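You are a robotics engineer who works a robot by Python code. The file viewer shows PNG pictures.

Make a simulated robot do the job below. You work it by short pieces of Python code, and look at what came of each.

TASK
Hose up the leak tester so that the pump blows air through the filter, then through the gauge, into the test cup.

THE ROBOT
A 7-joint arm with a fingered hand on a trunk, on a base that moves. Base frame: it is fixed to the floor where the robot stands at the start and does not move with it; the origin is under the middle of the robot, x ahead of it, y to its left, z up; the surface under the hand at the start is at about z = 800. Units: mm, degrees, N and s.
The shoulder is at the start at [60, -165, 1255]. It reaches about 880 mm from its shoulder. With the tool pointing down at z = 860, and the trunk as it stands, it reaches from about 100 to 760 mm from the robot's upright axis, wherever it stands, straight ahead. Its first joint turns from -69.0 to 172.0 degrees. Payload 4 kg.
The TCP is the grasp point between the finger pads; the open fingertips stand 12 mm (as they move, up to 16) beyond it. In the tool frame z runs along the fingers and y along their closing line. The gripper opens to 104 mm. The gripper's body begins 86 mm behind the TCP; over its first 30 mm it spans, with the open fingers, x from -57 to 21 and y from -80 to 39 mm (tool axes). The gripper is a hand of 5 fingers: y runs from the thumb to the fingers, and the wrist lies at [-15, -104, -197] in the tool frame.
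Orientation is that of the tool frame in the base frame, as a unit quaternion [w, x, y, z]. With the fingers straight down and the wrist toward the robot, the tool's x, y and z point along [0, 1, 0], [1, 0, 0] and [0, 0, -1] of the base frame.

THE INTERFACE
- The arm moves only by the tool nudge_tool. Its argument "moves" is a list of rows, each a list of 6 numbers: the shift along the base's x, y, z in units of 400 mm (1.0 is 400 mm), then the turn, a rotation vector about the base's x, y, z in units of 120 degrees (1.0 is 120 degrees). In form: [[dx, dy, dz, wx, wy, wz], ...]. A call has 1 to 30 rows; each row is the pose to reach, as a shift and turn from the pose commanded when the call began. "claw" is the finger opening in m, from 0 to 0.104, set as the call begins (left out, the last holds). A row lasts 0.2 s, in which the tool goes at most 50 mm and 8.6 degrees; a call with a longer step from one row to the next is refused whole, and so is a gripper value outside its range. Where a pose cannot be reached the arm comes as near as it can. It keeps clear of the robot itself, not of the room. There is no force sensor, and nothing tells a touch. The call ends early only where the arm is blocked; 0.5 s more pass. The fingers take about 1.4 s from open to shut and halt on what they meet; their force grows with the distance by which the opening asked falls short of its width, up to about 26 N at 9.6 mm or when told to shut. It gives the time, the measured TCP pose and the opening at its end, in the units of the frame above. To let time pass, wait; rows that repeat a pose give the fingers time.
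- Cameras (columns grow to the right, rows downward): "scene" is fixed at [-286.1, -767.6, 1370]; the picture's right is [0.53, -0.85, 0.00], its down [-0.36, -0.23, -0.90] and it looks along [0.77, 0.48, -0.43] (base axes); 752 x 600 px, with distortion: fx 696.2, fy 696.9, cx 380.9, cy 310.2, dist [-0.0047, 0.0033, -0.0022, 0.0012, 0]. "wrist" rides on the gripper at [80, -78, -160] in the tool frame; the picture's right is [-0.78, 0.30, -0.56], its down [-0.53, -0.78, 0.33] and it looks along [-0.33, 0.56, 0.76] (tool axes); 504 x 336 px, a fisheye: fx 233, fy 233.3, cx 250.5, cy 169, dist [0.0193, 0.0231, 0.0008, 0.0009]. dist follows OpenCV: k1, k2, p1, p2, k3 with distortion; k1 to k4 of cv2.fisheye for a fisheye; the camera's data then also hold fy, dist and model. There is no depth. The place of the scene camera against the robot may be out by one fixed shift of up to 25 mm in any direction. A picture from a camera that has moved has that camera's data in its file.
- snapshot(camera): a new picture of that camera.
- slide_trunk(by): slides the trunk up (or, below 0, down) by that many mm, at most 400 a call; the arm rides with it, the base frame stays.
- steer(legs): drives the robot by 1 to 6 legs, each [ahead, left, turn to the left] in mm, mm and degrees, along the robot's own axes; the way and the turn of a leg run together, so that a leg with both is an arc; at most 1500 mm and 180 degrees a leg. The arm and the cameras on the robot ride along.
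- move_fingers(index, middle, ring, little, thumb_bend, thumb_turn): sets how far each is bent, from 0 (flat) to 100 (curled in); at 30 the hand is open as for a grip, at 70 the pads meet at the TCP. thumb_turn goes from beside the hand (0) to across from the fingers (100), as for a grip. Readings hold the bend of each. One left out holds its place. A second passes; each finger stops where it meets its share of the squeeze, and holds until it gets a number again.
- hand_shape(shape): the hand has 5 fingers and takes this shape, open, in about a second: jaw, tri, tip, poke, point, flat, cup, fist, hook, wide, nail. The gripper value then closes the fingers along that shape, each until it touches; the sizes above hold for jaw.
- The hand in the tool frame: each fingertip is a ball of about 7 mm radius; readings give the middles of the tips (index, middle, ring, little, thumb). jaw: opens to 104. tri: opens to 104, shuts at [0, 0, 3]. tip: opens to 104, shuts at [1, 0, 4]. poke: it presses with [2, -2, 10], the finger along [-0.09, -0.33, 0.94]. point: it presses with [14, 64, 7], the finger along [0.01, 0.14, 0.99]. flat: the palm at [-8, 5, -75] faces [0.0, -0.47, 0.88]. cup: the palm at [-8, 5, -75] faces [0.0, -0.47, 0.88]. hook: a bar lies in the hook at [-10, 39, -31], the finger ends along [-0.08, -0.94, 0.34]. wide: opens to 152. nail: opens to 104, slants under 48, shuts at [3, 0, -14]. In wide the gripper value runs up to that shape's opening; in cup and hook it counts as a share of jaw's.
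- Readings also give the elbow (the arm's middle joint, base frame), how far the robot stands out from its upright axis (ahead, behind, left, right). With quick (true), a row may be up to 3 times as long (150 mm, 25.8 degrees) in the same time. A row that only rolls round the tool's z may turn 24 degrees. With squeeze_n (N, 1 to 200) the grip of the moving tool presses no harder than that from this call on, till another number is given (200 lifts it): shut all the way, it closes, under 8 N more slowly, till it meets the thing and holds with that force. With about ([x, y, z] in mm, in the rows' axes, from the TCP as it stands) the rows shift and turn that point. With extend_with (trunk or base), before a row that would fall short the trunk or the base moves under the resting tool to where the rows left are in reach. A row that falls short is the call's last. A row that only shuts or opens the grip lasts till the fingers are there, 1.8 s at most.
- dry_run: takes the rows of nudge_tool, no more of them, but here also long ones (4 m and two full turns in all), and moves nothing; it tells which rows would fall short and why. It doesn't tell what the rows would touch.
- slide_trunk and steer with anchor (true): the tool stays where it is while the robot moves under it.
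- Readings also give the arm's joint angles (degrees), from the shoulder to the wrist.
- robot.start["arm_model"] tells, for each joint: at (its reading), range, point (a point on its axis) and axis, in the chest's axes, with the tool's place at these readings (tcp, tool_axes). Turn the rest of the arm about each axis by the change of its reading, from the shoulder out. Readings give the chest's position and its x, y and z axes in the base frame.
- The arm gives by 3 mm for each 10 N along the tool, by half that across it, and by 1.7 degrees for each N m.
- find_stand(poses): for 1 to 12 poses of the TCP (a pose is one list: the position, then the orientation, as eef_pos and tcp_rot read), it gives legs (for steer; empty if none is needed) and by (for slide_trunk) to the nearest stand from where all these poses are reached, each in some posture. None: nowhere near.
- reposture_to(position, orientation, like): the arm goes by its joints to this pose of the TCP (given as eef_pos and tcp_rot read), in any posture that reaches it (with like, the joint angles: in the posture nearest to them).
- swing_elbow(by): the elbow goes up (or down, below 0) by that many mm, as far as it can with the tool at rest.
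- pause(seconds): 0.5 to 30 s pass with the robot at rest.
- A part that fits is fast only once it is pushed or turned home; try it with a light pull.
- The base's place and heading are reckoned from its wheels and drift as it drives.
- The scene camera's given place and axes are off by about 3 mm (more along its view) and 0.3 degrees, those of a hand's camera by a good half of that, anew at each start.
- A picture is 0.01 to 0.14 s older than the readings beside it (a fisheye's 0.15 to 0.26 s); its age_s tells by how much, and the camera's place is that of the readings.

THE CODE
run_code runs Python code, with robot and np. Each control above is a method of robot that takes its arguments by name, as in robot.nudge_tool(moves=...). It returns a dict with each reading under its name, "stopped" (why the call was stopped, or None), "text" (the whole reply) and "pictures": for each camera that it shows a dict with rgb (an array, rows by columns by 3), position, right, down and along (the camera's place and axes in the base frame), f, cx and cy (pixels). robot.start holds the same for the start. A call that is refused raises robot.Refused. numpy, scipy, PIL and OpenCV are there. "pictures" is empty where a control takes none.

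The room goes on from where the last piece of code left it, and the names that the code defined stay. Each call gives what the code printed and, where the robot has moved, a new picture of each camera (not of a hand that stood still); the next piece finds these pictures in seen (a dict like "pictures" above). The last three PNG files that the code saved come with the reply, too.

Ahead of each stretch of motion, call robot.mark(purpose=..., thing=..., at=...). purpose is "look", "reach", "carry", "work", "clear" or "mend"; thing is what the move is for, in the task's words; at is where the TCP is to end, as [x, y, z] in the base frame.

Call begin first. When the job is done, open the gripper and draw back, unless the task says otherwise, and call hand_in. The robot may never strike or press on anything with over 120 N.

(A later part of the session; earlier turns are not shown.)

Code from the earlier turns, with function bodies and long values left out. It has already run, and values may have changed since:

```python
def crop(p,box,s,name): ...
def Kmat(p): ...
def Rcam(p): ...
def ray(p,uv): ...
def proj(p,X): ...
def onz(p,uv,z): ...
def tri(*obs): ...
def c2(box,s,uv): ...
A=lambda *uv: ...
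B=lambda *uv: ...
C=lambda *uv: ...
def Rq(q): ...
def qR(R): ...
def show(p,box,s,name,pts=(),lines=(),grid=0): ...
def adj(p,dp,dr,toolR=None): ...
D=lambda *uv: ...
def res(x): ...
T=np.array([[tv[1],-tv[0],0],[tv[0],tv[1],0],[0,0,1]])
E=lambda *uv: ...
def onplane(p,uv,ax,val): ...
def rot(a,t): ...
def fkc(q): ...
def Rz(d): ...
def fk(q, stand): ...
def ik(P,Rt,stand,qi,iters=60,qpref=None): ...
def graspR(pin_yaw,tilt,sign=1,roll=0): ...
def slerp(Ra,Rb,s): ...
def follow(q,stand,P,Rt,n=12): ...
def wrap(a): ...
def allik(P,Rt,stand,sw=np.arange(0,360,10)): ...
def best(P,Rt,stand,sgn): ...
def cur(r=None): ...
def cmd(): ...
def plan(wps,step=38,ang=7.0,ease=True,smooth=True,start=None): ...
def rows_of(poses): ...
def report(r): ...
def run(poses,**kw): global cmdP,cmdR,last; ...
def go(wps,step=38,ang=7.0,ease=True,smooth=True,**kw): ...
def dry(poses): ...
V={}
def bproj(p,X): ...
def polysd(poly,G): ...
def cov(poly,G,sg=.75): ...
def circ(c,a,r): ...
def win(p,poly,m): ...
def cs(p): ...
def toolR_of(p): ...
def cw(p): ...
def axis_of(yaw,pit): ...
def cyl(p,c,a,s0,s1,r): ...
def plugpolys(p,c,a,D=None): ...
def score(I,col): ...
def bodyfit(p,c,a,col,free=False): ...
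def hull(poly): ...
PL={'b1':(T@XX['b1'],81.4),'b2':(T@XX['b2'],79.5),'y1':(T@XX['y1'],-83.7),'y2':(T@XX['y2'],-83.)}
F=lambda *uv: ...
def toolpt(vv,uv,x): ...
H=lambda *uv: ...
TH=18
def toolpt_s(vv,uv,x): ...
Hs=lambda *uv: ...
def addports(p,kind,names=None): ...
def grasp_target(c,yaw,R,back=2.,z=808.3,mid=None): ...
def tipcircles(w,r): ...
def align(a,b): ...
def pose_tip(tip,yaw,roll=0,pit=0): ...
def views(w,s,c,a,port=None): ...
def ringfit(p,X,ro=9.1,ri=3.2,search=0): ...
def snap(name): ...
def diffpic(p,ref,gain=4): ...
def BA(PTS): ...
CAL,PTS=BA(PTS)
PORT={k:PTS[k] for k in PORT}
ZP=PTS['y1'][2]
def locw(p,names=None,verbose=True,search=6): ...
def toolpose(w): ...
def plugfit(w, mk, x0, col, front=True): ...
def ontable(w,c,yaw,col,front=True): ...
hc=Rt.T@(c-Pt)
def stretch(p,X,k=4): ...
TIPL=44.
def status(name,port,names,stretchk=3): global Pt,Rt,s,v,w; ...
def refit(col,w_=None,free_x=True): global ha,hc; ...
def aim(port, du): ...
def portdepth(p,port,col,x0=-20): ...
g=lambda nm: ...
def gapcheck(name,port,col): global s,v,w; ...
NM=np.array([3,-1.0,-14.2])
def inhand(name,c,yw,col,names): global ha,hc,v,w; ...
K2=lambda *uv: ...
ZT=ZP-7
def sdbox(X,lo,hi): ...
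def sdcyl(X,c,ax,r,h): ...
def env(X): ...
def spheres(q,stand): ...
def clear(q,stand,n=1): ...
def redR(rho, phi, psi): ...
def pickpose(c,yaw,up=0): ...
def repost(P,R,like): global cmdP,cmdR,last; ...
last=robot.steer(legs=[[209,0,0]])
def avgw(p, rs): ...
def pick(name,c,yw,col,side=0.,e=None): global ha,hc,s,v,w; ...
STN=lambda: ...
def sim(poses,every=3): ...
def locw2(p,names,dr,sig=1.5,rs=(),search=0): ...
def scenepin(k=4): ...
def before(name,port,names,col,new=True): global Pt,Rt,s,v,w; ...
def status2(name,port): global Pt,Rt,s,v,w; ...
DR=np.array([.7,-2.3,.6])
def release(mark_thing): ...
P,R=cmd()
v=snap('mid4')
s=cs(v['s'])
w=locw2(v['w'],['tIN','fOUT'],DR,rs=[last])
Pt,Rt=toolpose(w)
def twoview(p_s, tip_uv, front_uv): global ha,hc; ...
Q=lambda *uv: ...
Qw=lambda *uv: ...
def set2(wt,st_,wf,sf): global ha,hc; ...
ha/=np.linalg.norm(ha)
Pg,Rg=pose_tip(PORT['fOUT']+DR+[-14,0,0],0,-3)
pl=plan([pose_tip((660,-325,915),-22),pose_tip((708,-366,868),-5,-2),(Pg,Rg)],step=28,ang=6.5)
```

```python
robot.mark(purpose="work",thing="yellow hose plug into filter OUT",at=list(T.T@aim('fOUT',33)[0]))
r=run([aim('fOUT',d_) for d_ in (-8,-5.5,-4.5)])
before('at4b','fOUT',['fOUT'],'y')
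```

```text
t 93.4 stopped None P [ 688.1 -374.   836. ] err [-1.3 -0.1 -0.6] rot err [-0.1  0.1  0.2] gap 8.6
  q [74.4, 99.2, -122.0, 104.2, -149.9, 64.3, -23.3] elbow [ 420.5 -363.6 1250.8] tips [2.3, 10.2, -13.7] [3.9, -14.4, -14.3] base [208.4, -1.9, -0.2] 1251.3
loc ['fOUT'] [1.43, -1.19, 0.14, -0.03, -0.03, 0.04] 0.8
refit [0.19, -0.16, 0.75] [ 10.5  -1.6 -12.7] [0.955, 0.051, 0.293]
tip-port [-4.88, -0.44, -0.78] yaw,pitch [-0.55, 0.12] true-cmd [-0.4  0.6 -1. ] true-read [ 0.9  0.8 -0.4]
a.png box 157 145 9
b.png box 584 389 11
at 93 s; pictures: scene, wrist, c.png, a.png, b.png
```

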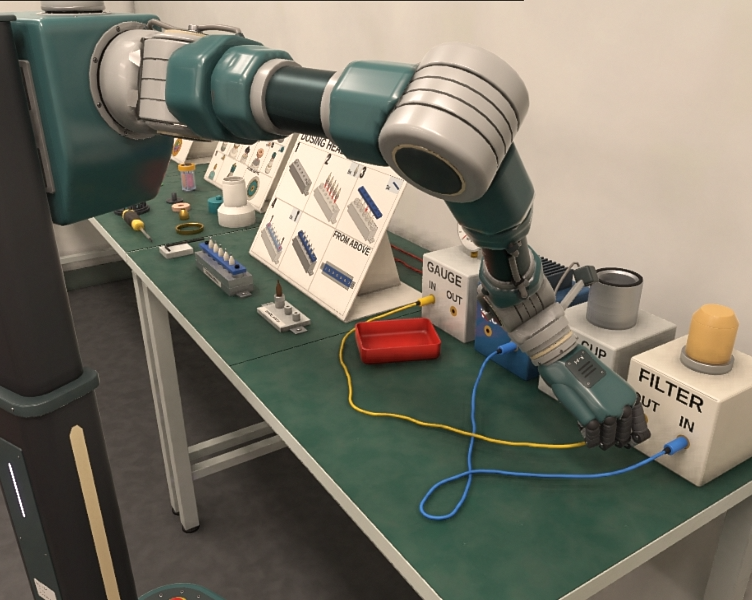

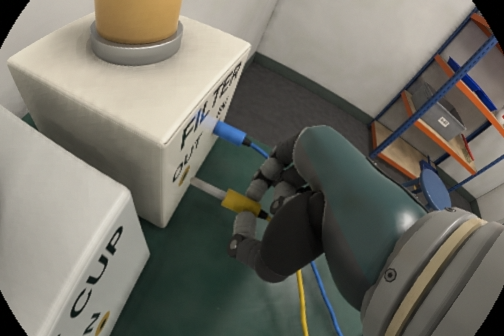

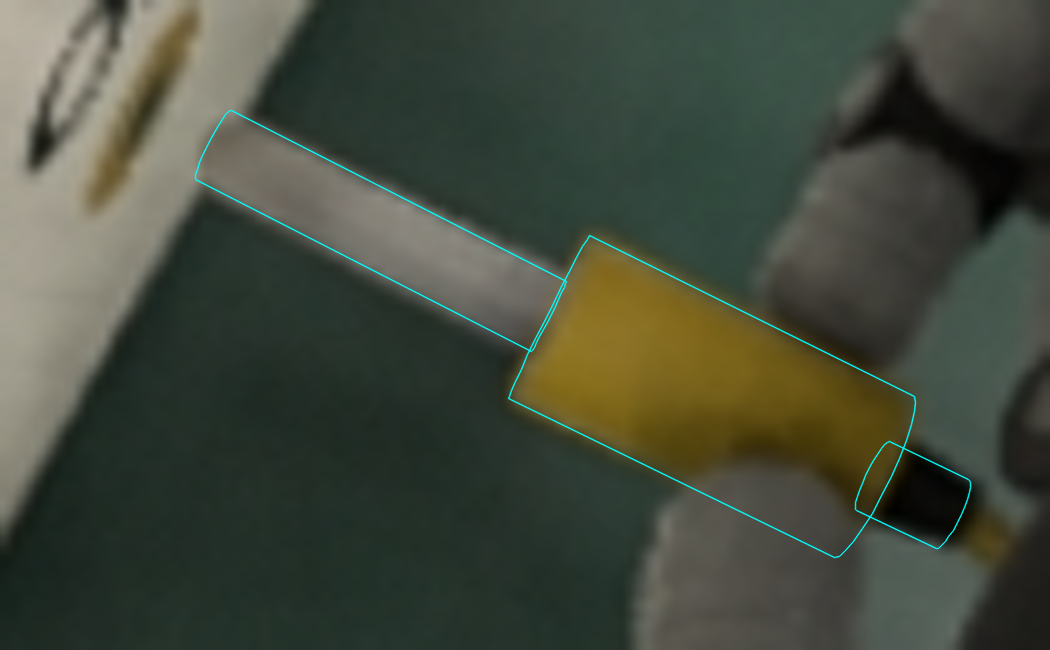

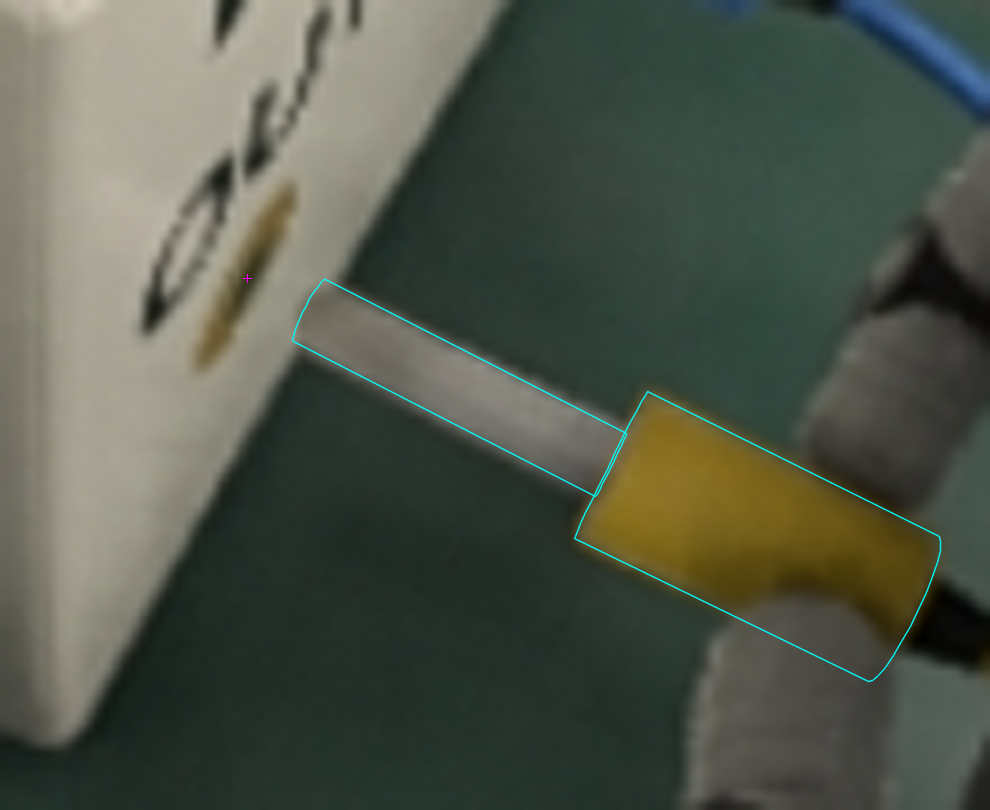

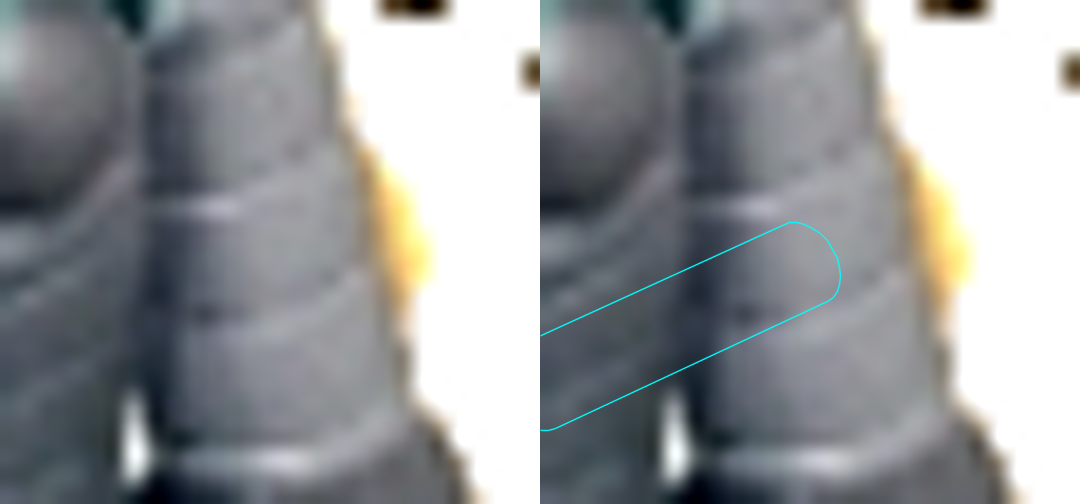

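```python
Pt=Pt+[0,0.3,0.7]
r=run([aim('fOUT',d_) for d_ in (-2,0.5,3.5,8,12)])
status2('in4','fOUT')
```

```text
t 94.7 stopped None P [ 705.1 -375.2  837.5] err [-1.1 -1.   0.7] rot err [ 0. -0.  0.] gap 8.6
  q [74.5, 97.5, -121.0, 101.6, -148.2, 63.4, -25.3] elbow [ 428.6 -363.8 1248.4] tips [2.3, 10.2, -13.7] [3.2, -13.9, -14.2] base [208.4, -1.9, -0.2] 1251.3
model tip-port [10.4, -0.2, -0.3] read-cmd [-1.1 -1.   0.7]
at 95 s; pictures: scene, wrist, a.png
```

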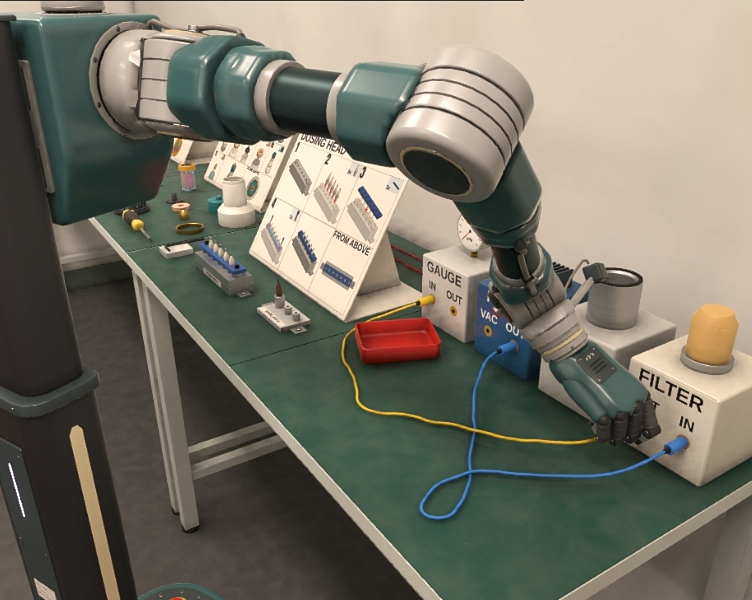

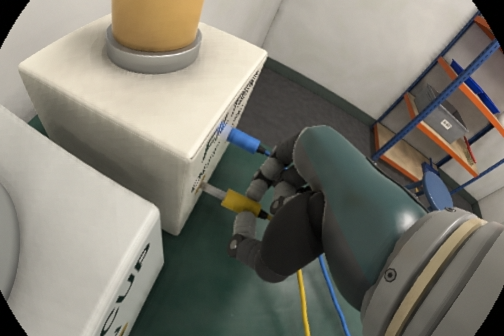

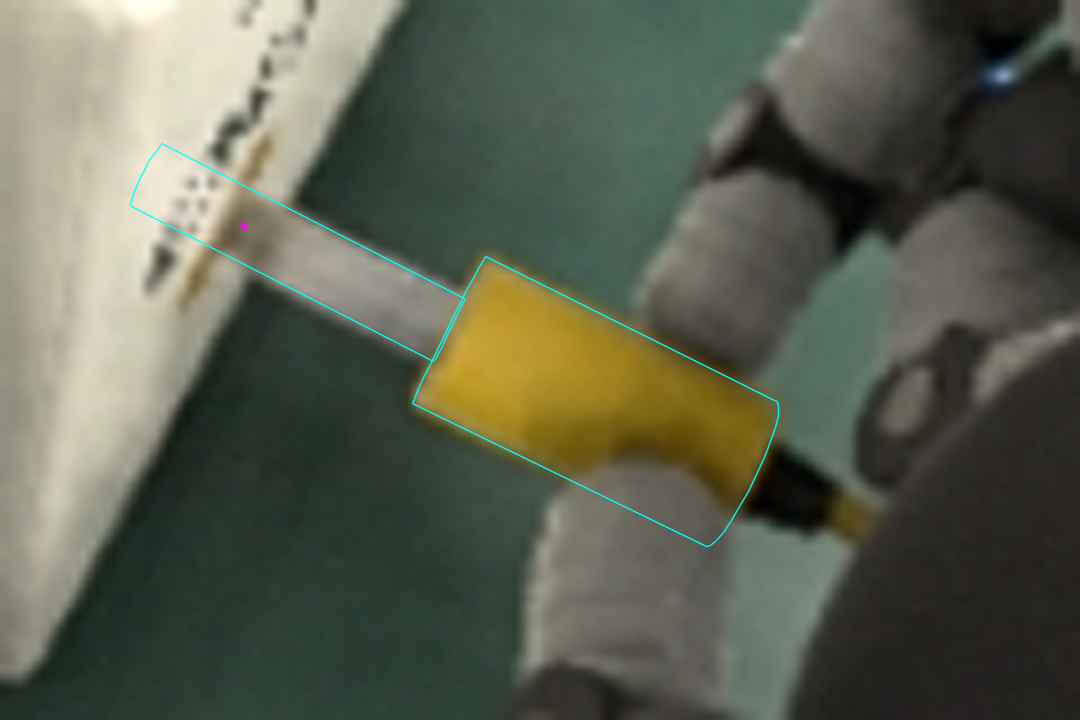

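```python
P,R=cmd()
r=run([(P+[d_,0,0],R) for d_ in (1,2.5,5,9,14,19,24,28,30.5)],squeeze_n=200)
status2('home4','fOUT')
```

```text
t 96.9 stopped None P [ 728.7 -376.1  837.2] err [-8.  -1.9  0.4] rot err [ 0.  -0.  -0.1] gap 7.1
  q [74.5, 94.0, -119.7, 96.7, -145.1, 62.6, -27.2] elbow [ 447.7 -353.8 1240.4] tips [4.0, 10.7, -13.7] [-1.4, -11.9, -16.0] base [208.4, -1.9, -0.2] 1251.3
model tip-port [34.5, -0.4, 0.1] read-cmd [-8.  -1.9  0.4]
at 97 s; pictures: scene, wrist, a.png
```

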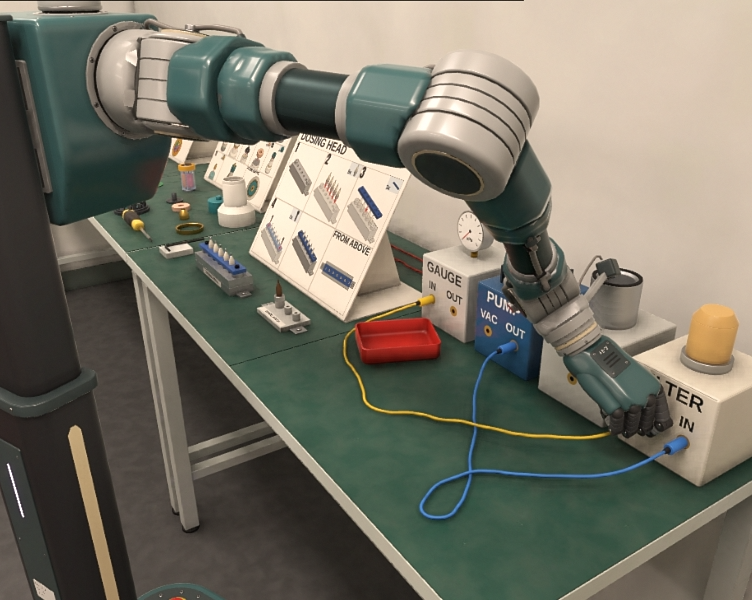

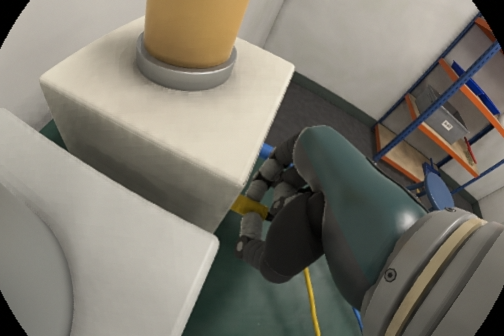

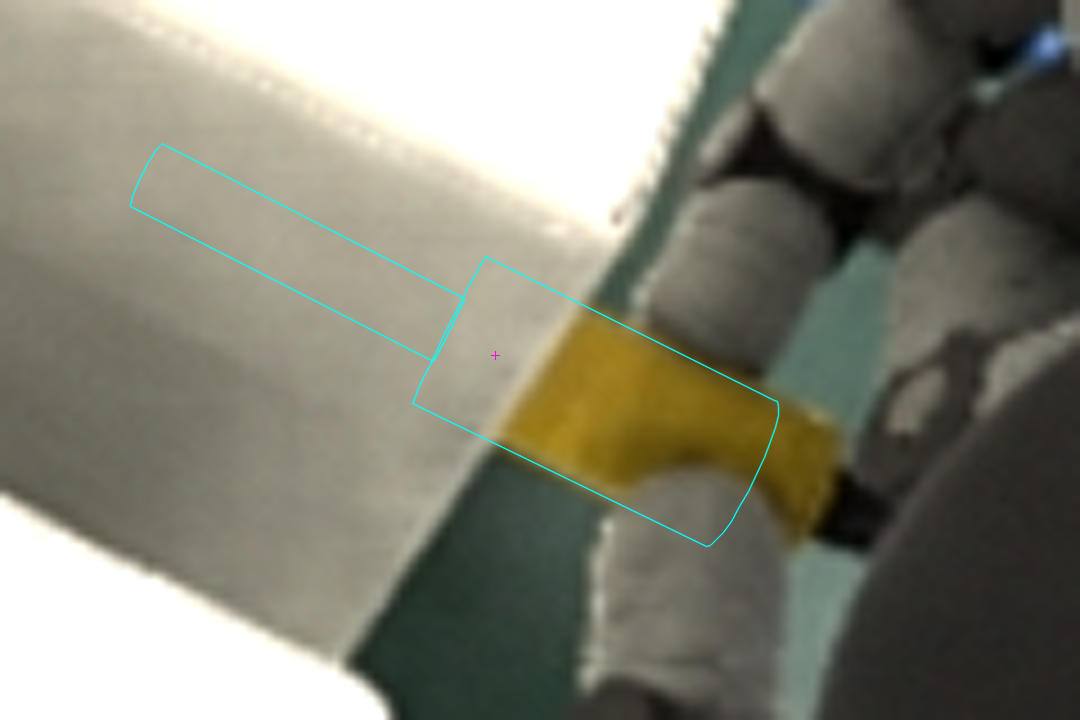

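```python
P,R=cmd()
r=run([(P+[d_,0,0],R) for d_ in (2,3.5)])
status2('home4b','fOUT')
a_=np.dstack([V[nm]['s']['rgb'][...,0] for nm in ('home4','home4b','home4b')]); q=dict(s); q['rgb']=a_; show(q,(330,320,630,460),4,'b.png')
```

```text
t 97.5 stopped None P [ 728.9 -376.1  837.2] err [-11.3  -1.9   0.4] rot err [ 0.   0.1 -0.2] gap 7.1
  q [74.5, 93.7, -119.6, 96.5, -144.8, 62.7, -27.4] elbow [ 444.8 -355.6 1241.9] tips [3.7, 8.9, -13.7] [-1.4, -11.9, -16.0] base [208.3, -1.9, -0.2] 1250.7
model tip-port [35.3, -0.2, 0.2] read-cmd [-11.3  -1.9   0.4]
at 98 s; pictures: scene, wrist, a.png, b.png
```

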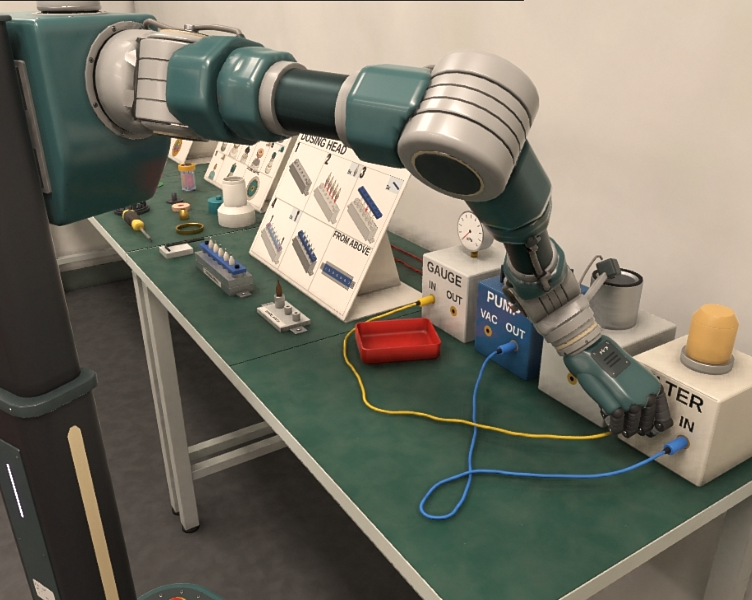

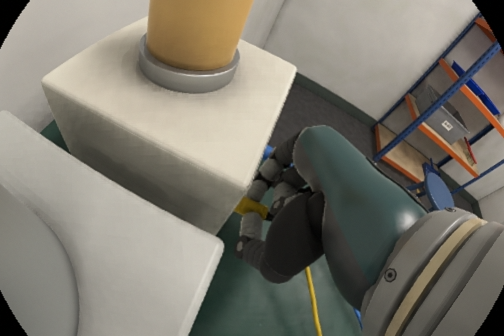

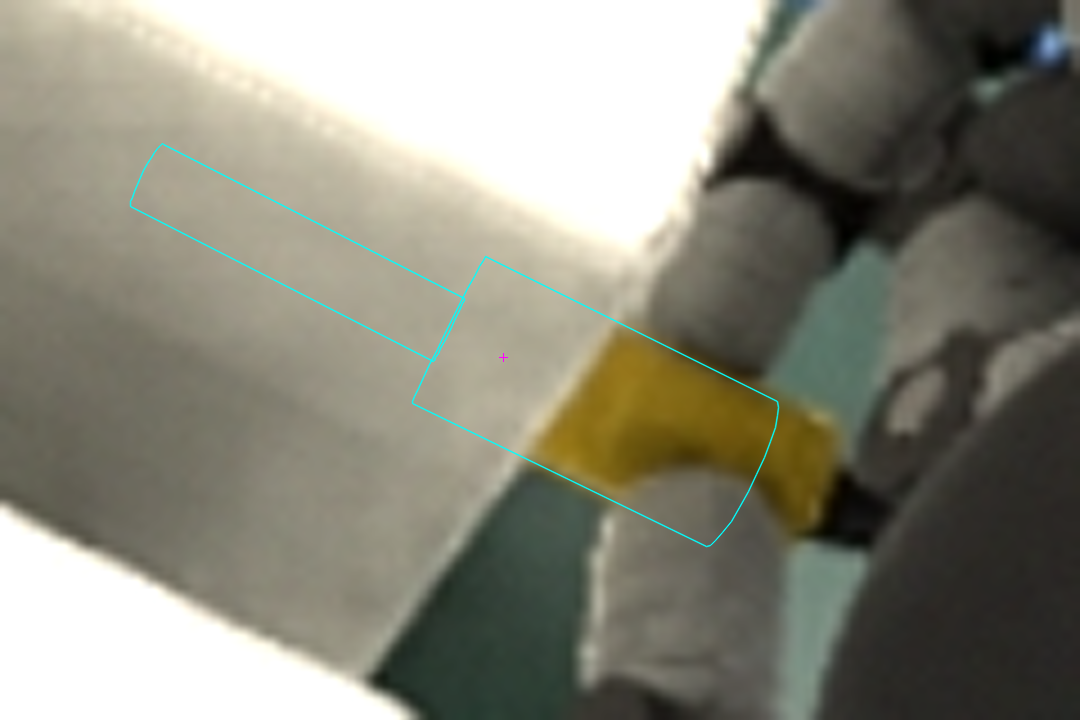

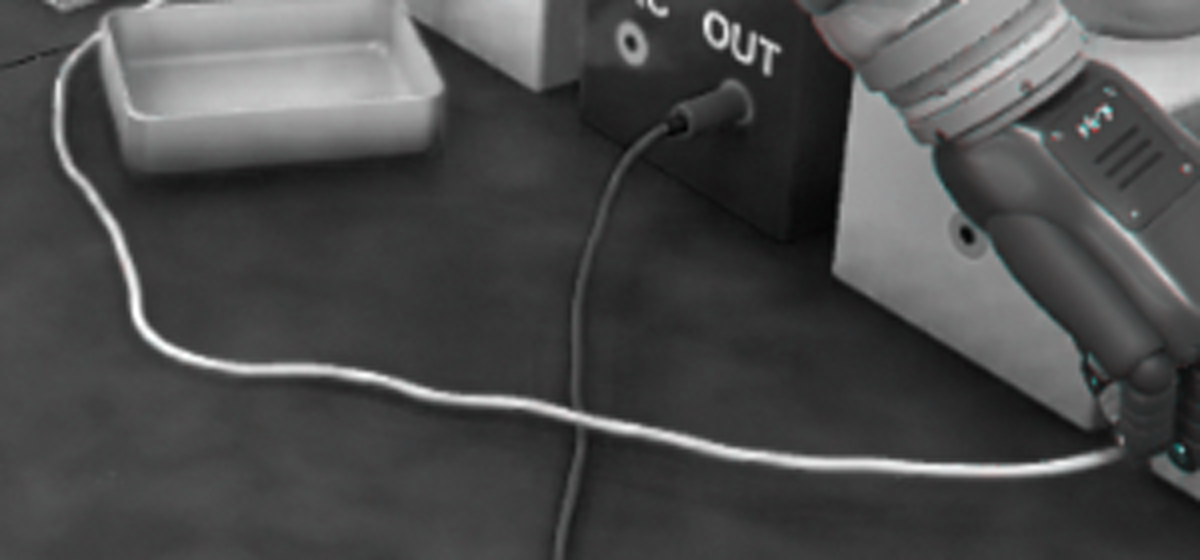

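```python
P,R=cmd(); robot.mark(purpose="clear",thing="yellow hose plug",at=list(T.T@np.array([660,-320,900.])))
run([(P+[-4,0,0],R),(P+[-8,0,0],R),(P+[-10.5,0,0],R),(P+[-11,0,0],R),(P+[-11.5,0,0],R)],claw=0.026,squeeze_n=5)
P,R=cmd()
r=go([(P+[-8,2,22],R),((660,-320,900),graspR(-5,TH))],step=28)
v=snap('out4'); s=cs(v['s']); w=locw2(v['w'],['tIN'],DR,rs=[last])
a=np.array([1.,0,0])
show(s,(600,385,700,470),10,'a.png',lines=[hull(plugpolys(s,PORT[k]+[-14.5,0,0],a)[0]) for k in ('fOUT','fIN')])
m=bproj(w,PORT['fOUT']).round().astype(int); show(w,(m[0]-25,max(m[1]-55,0),m[0]+75,m[1]+35),10,'b.png',lines=[hull(plugpolys(w,PORT[k]+[-14.5,0,0],a)[0]) for k in ('fOUT','fIN')])
```

```text
t 99.6 stopped None P [ 727.8 -375.6  836.6] err [-0.9 -1.3 -0.2] rot err [-0.1 -0.2  0.1] gap 25.6
  q [74.1, 94.8, -119.3, 97.9, -145.8, 62.8, -27.1] elbow [ 439.2 -355.2 1243.4] tips [1.7, 20.1, -12.5] [1.8, -20.4, -15.7] base [208.3, -1.9, -0.2] 1251.0
t 101.2 stopped None P [ 659.8 -322.1  900.5] err [-0.2 -2.1  0.5] rot err [0.1 0.  0.1] gap 25.6
  q [75.1, 106.5, -110.8, 120.6, -142.7, 80.2, -22.9] elbow [ 379.7 -376.2 1257.7] tips [1.7, 20.1, -12.5] [1.8, -20.4, -15.7] base [208.4, -1.9, -0.2] 1246.2
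loc ['tIN'] [0.88, 11.36, -0.01, 0.08, -0.02, 0.08] 12.1
at 101 s; pictures: scene, wrist, a.png, b.png
```

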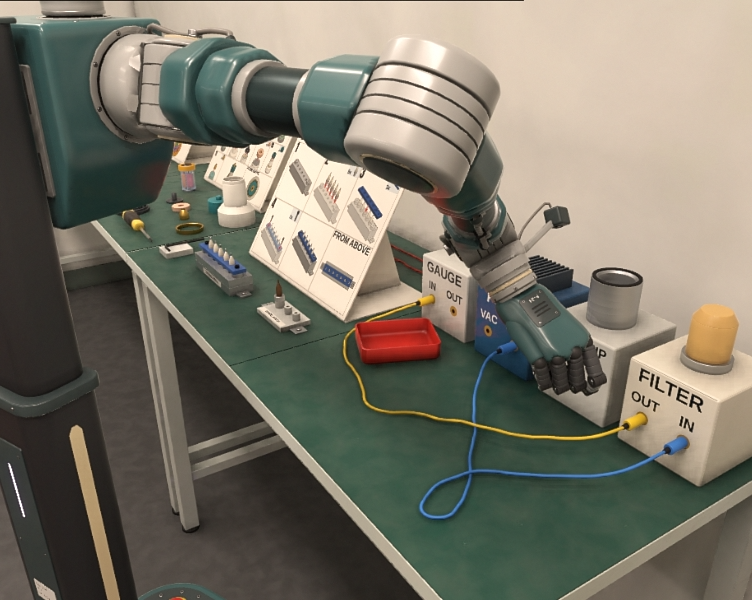

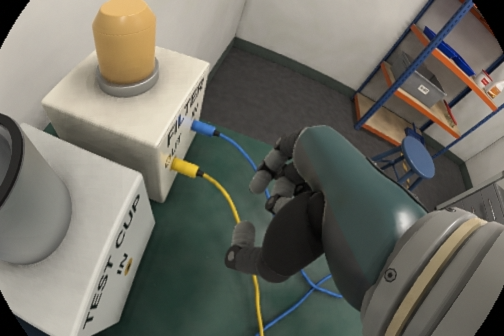

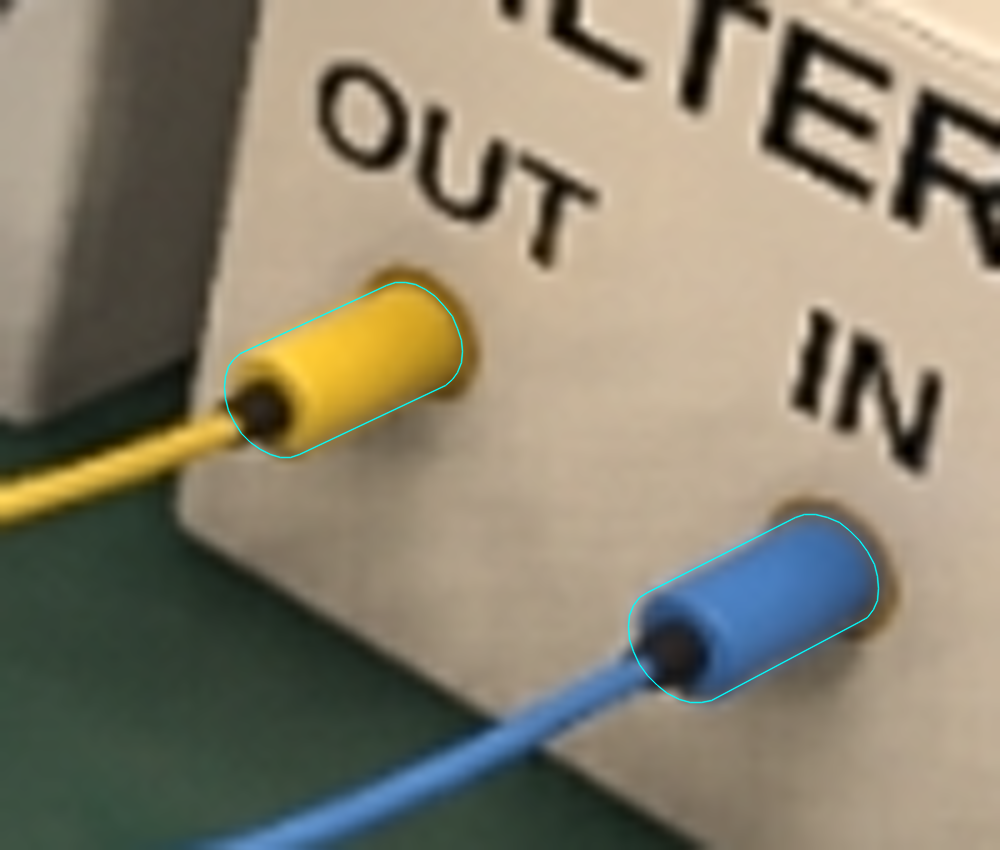

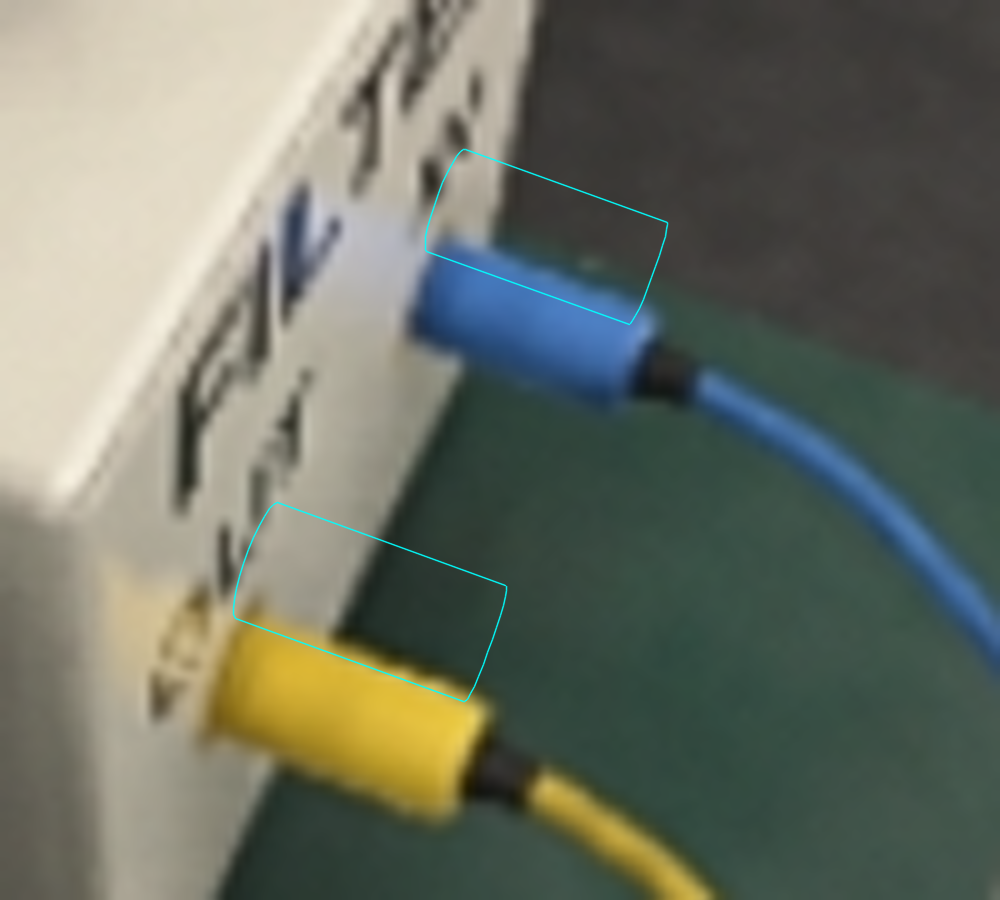

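```python
for nm in ('in3','home3'):
    w_=adj(avgw(V[nm]['w'],[V[nm]['r']]),-T.T@DR,np.zeros(3))
    for k,c0 in (('r1',(869.6,226.3)),('r2',(913.4,225.2))):
        if nm=='in3' and k=='r2': continue
        c_,y_=ontable(w_,c0,-88,'r',front=False); print(nm,k,c_,y_); PTS[k]=c_; PL[k]=(c_,y_)
show(w_,(0,140,160,336),6,'a.png',lines=[hull(z) for k in('r1','r2') for z in plugpolys(w_,PL[k][0],axis_of(PL[k][1],0))])
print('base corner',T@onz(w_,(121,267),ZT+3),'wall',T@onz(w_,(25,168),ZT),T@onz(w_,(1,212),ZT))
w3=locw2(V['at3']['w'],['gIN','gOUT','pVAC'],DR,rs=[V['at3']['r']])
print('base corner',T@onz(w3,(84,249),ZT+3),'strut foot',T@onz(w3,(66,326),ZT+3),'front',T@onz(w3,(269,323),ZT+3))
show(w3,(0,200,300,336),3,'b.png')
```

```text
in3 r1 [869.5 222.3 808.6] -89.55593935303101
home3 r1 [873.6 253.8 808.6] -98.34069691344865
home3 r2 [915.  224.1 808.6] -90.42591033446234
base corner [810.1 165.2 804.6] wall [963.4 131.9 801.6] [966.3 188.  801.6]
loc ['gIN', 'gOUT', 'pVAC'] [0.29, -0.31, -0.84, 0.1, 0.01, 0.09] 1.6
base corner [805.6 166.9 804.6] strut foot [795.4 248.  804.6] front [613.7 163.9 804.6]
at 101 s; pictures: a.png, b.png
```

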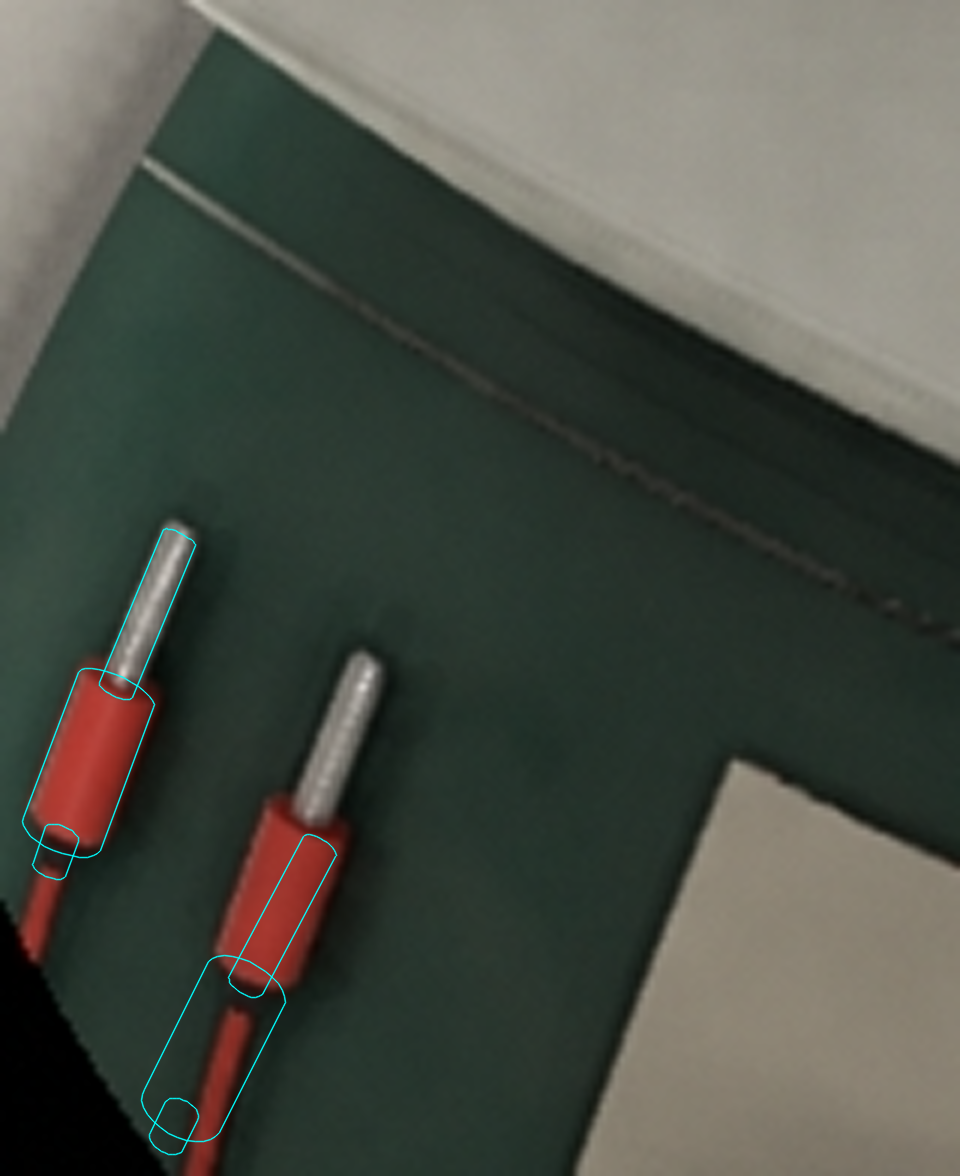

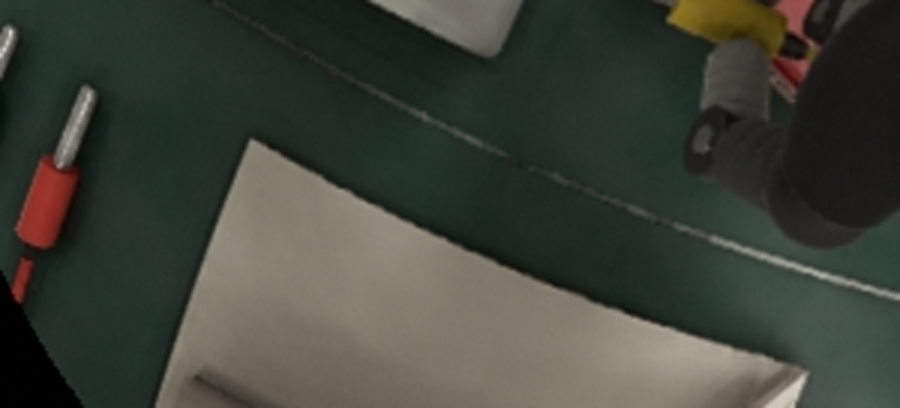

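```python
from scipy.optimize import minimize
PTS['r1']=np.array([869.5,223.5,ZP]); PTS['r2']=np.array([914,224,ZP])
st1=np.array(STN()); st1[:2]-=DR[:2]; print(st1)
def qsw(P_,R_,stand,sw):
    so=[z for z in allik(P_,R_,stand,[sw]) if z[2][5]<0]
    return so[0][2] if so else None
PINCH=np.array([870,197.,808.])
def rpose(h,x): R_=redR(*x[2:5]); return PINCH+[x[0],x[1],h]-R_@NM,R_
def cl_soft(h,x,sw,stand):
    q=qsw(*rpose(h,x),stand,sw)
    if q is None: return -100
    X,rr=spheres(q,stand); d=np.concatenate([np.minimum(z-rr,60) for z in env(X).values()]); return -2*np.log(np.exp(-d/2).sum())
for zc in (1250,1300):
  for sw in (60,70,80):
    stand=(*st1[:3],zc); bb=max(((cl_soft(0,[0,0,rho,phi,psi],sw,stand),rho,phi,psi) for rho in (6,8,10) for phi in (0,3,6,9,12) for psi in (0,5,10,15,20)))
    q=qsw(*rpose(0,[0,0,*bb[1:]]),stand,sw); print(zc,sw,np.round(bb,1),q.round(),clear(q,stand,4))
```

```text
[ 189.7   87.1   24.3 1246.2]
1250 60 [13.5 10.   3.  20. ] [  81.   30. -123.   61.   78.  -32.   53.] [(15, 'dial', 'fa1'), (16, 'sign', 'fa1'), (20, 'gauge', 'cuff1'), (23, 'strut', 'cam')]
1250 70 [11.5 10.   3.  15. ] [  76.   32. -112.   62.   68.  -39.   59.] [(13, 'sign', 'fa1'), (15, 'dial', 'fa1'), (22, 'gauge', 'cuff1'), (27, 'strut', 'cam')]
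1250 80 [10.7 10.   3.  15. ] [  70.   33. -100.   62.   62.  -43.   56.] [(12, 'dial', 'fa1'), (14, 'sign', 'wrist'), (22, 'gauge', 'cuff1'), (27, 'strut', 'cam')]
1300 60 [12.8 10.   3.  20. ] [  74.   26. -121.   52.   80.  -28.   49.] [(13, 'sign', 'fa1'), (18, 'dial', 'fa1'), (20, 'gauge', 'cuff1'), (23, 'strut', 'cam')]
1300 70 [13.1 10.   3.  20. ] [  69.   28. -110.   52.   73.  -32.   47.] [(14, 'dial', 'fa1'), (15, 'sign', 'fa1'), (20, 'gauge', 'cuff1'), (23, 'strut', 'cam')]
1300 80 [11.3 10.   3.  20. ] [ 65.  29. -99.  52.  66. -36.  44.] [(12, 'dial', 'fa1'), (16, 'sign', 'fa1'), (20, 'gauge', 'cuff1'), (23, 'strut', 'cam')]
at 101 s; pictures: none, as the robot has not moved
```

```python
stand=(*st1[:3],1250); sw=65
xs={0:np.array([0,0,10,4,16.])}; prev=xs[0]
for h in (25,55,90,130,180,240,300):
    f=lambda x:-min(cl_soft(h,x,sw,stand),26)+np.sum(((x-prev)/[6,6,2.5,2.5,4])**2)*.6
    x=minimize(f,prev,method='Nelder-Mead',options=dict(maxfev=350,initial_simplex=np.vstack([prev,prev+np.diag([5,-5,2,2,3])]))).x; xs[h]=x; prev=x
for h,x in xs.items():
    q=qsw(*rpose(h,x),stand,sw); print(h,x.round(1),q.round(),clear(q,stand,4))
for sw_ in (50,80):
    print(sw_,[clear(qsw(*rpose(h,x),stand,sw_),stand,1)[0].round() for h,x in xs.items()])
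```

```text
0 [ 0.  0. 10.  4. 16.] [  78.   31. -117.   62.   72.  -35.   59.] [(13, 'dial', 'fa1'), (16, 'sign', 'fa1'), (20, 'gauge', 'cuff1'), (28, 'strut', 'cam')]
25 [ 1.5 -0.2 13.6  6.5 20. ] [  81.   32. -117.   60.   87.  -36.   43.] [(22, 'sign', 'wrist'), (23, 'wall', 'k3'), (24, 'gauge', 'cuff1'), (26, 'dial', 'wrist')]
55 [-4.2 -4.2 16.5 10.  20.9] [  85.   35. -118.   63.   96.  -39.   38.] [(26, 'sign', 'wrist'), (26, 'wall', 'k3'), (31, 'gauge', 'palm4'), (36, 'dial', 'cuff2')]
90 [-6.1 -4.4 16.7 10.3 20.2] [  89.   36. -119.   67.   96.  -41.   40.] [(28, 'wall', 'k3'), (29, 'sign', 'cam'), (40, 'gauge', 'lPIP'), (48, 'dial', 'cuff1')]
130 [-6.1 -4.4 16.7 10.3 20.2] [  95.   38. -120.   70.   98.  -44.   41.] [(28, 'wall', 'k3'), (47, 'sign', 'cuff2'), (49, 'gauge', 'lPIP'), (60, 'strut', 'tIP')]
180 [-6.1 -4.4 16.7 10.3 20.2] [ 101.   39. -121.   73.  101.  -48.   41.] [(28, 'wall', 'k3'), (53, 'sign', 'tprox'), (71, 'strut', 'tIP'), (84, 'gauge', 'lPIP')]
240 [-6.1 -4.4 16.7 10.3 20.2] [ 108.   39. -123.   74.  105.  -53.   39.] [(28, 'wall', 'k3'), (46, 'sign', 'tIP'), (87, 'strut', 'tIP'), (113, 'dial', 'tIP')]
300 [-6.1 -4.4 16.7 10.3 20.2] [ 115.   38. -123.   73.  110.  -58.   37.] [(29, 'wall', 'k3'), (72, 'sign', 'tIP'), (115, 'strut', 'tIP'), (153, 'dial', 'tIP')]
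50 [np.float64(12.0), np.float64(20.0), np.float64(26.0), np.float64(28.0), np.float64(28.0), np.float64(28.0), np.float64(28.0), np.float64(29.0)]
80 [np.float64(8.0), np.float64(20.0), np.float64(26.0), np.float64(28.0), np.float64(28.0), np.float64(28.0), np.float64(28.0), np.float64(29.0)]
at 101 s; pictures: none, as the robot has not moved
```

```python
yp=[(415,304),(385,314),(357,326),(345,338),(346,360),(360,383),(366,403),(400,414),(440,420),(475,425),(530,437),(590,437)]
print(np.array([T@onz(s,uv,ZT+2) for uv in yp])[2:-1].round())
def pp_(pos,rho,phi,psi): R_=redR(rho,phi,psi); return np.array(pos,float)-R_@NM,R_
def simq(q,stand,wps,every=3,start=None,show_=True):
    P_,R_=fk(q,stand)[:2]; pl=plan(wps,step=40,ang=7.5,start=(P_,R_))
    for i,(P_,R_) in enumerate(pl):
        q,wr=follow(q,stand,P_,R_,2)
        if show_ and (i%every==0 or i==len(pl)-1): print(i,P_.round(),q.round(),round(wr,1),'el',fk(q,stand)[2][3].round(),clear(q,stand,1)[0].round(),clear(q,stand,1)[1:])
    return q
q=np.array(last['joint angles'],float)
app=[((690,-150,1060),graspR(25,TH)),((790,60,1170),graspR(75,12,1,10)),rpose(300,xs[300])]
q=simq(q,st1,app); print('down')
q=simq(q,st1,[rpose(h,xs[h]) for h in (130,55,25,0)]); print('up')
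q=simq(q,st1,[rpose(h,xs[h]) for h in (25,55,130,300)]+[pp_((890,180,1350),-10,5,10),pp_((895,160,1630),-45,5,10)],4); print('trunk')
st2=(*st1[:3],1400)
q=simq(q,st2,[pp_((860,50,1790),-45,5,10),pp_((600,20,1790),-70,5,10),pp_((445,-20,1600),-70,5,20)],4)
q=simq(q,st2,[pp_((440,230,1330),-45,5,10),pp_((470,200,1150),-20,5,0),pp_((470,20,950),0,5,0),pp_((450,-120,810),5,5,0)],4)
```

```text
[[ 627.  136.  804.]
 [ 586.  107.  804.]
 [ 548.   40.  804.]
 [ 530.  -33.  804.]
 [ 508.  -86.  804.]
 [ 533. -136.  804.]
 [ 571. -179.  804.]
 [ 604. -214.  804.]
 [ 648. -276.  804.]]
0 [ 656. -300.  921.] [  76.  108. -109.  124. -143.   82.  -26.] 0.0 el [ 370. -369. 1263.] 83.0 ('cupbox', 'tIP')
3 [ 671. -218. 1005.] [  80.  108.  -96.  135. -137.   92.  -40.] 0.0 el [ 370. -369. 1260.] 94.0 ('cup', 'iDIP')
6 [ 697. -129. 1075.] [  87.   98.  -84.  137. -127.   99.  -54.] 0.0 el [ 424. -355. 1252.] 132.0 ('cup', 'iDIP')
9 [ 738.  -38. 1136.] [  94.   83.  -77.  127. -114.  100.  -74.] 0.0 el [ 503. -314. 1257.] 166.0 ('dial', 'iDIP')
12 [ 786.   52. 1170.] [  96.   68.  -75.  109. -107.   95.  -96.] 0.0 el [ 569. -253. 1269.] 115.0 ('wall', 'iPIP')
15 [ 829.  134. 1145.] [  93.   54.  -76.   91. -103.   86. -119.] 0.0 el [ 615. -183. 1266.] 66.0 ('wall', 'iPIP')
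18 [ 861.  191. 1094.] [  89.   42.  -77.   73.  -99.   79. -140.] 0.0 el [ 640. -118. 1248.] 28.0 ('wall', 'k3')
down
0 [ 861.  191. 1072.] [  87.   42.  -78.   74. -100.   77. -140.] 0.0 el [ 639. -120. 1238.] 28.0 ('wall', 'k3')
3 [861. 191. 954.] [  77.   42.  -81.   72. -104.   65. -140.] 0.0 el [ 634. -119. 1189.] 28.0 ('wall', 'k3')
6 [866. 193. 836.] [  67.   36.  -84.   62. -109.   52. -142.] 0.0 el [ 627.  -94. 1139.] 22.0 ('sign', 'wrist')
8 [869. 195. 794.] [  64.   34.  -88.   62. -122.   47. -129.] 0.0 el [ 623.  -83. 1122.] 6.0 ('dial', 'fa1')
up
0 [870. 195. 811.] [  66.   35.  -87.   61. -115.   49. -137.] 0.0 el [ 625.  -85. 1130.] 12.0 ('dial', 'fa1')
4 [861. 191. 963.] [  78.   42.  -81.   73. -104.   66. -140.] 0.0 el [ 635. -120. 1194.] 28.0 ('wall', 'k3')
8 [ 862.  191. 1117.] [  91.   43.  -78.   75. -100.   80. -138.] 0.0 el [ 639. -122. 1258.] 31.0 ('wall', 'k3')
12 [ 885.  183. 1268.] [ 105.   42.  -76.   77. -109.   84. -133.] 0.0 el [ 630. -122. 1320.] 22.0 ('wall', 'iPIP')
16 [ 899.  174. 1421.] [ 117.   39.  -75.   72. -118.   83. -135.] 0.0 el [ 615. -111. 1377.] 23.0 ('wall', 'iPIP')
20 [ 906.  164. 1574.] [ 126.   33.  -73.   61. -125.   74. -143.] 0.0 el [ 593.  -91. 1427.] 30.0 ('wall', 'iDIP')
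22 [ 906.  160. 1621.] [ 129.   31.  -73.   56. -127.   70. -145.] 0.0 el [ 584.  -81. 1442.] 33.0 ('wall', 'iDIP')
trunk
0 [ 904.  139. 1775.] [ 129.   33.  -72.   58. -126.   70. -146.] 0.0 el [ 584.  -97. 1593.] 35.0 ('wall', 'iDIP')
4 [ 818.   38. 1783.] [ 132.   53.  -68.   84. -125.   77. -143.] 0.0 el [ 560. -205. 1556.] 127.0 ('wall', 'iDIP')
8 [ 666.   26. 1786.] [ 139.   61.  -63.  112. -126.   87. -131.] 0.0 el [ 529. -252. 1543.] 288.0 ('wall', 'iDIP')
12 [ 533.    5. 1735.] [ 148.   69.  -53.  132. -112.   98. -123.] 0.0 el [ 496. -290. 1526.] 392.0 ('wall', 'elbow')
16 [ 464.  -15. 1610.] [ 154.   88.  -41.  144.  -86.   95. -115.] 48.6 el [ 447. -344. 1432.] 441.0 ('wall', 'elbow')
17 [ 459.  -17. 1596.] [ 155.   92.  -40.  144.  -82.   93. -115.] 60.8 el [ 438. -349. 1412.] 450.0 ('wall', 'elbow')
0 [ 451.  -27. 1627.] [ 155.   88.  -40.  144.  -83.   96. -110.] 17.6 el [ 447. -344. 1433.] 441.0 ('wall', 'elbow')
4 [ 451.  106. 1541.] [159.  48. -56. 144. -85. 114. -63.] 88.4 el [ 476. -221. 1632.] 412.0 ('wall', 'elbow')
8 [ 451.  207. 1419.] [158.   2. -85. 144. -88. 114. -18.] 69.9 el [ 420.   28. 1717.] 468.0 ('wall', 'elbow')
12 [ 457.  226. 1264.] [ 142.  -23. -107.  144.  -94.  105.    6.] 35.6 el [ 424.  184. 1636.] 362.0 ('strut', 'iDIP')
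16 [ 476.  188. 1112.] [ 115.  -23. -137.  144. -116.   95.   17.] 13.8 el [ 510.  217. 1515.] 246.0 ('spare', 'tIP')
20 [473.  82. 995.] [  76.   21. -147.  144. -164.  112.  -10.] 21.0 el [ 636.  -11. 1307.] 170.0 ('spare', 'iDIP')
24 [466. -32. 884.] [  62.   49. -147.  133. -164.   88.  -21.] 82.6 el [ 592. -180. 1280.] 137.0 ('tray', 'iDIP')
28 [ 450. -122.  796.] [  50.   52. -147.  116. -164.   77.  -12.] 112.5 el [ 560. -207. 1248.] 172.0 ('tray', 'cam')
at 101 s; pictures: none, as the robot has not moved
```

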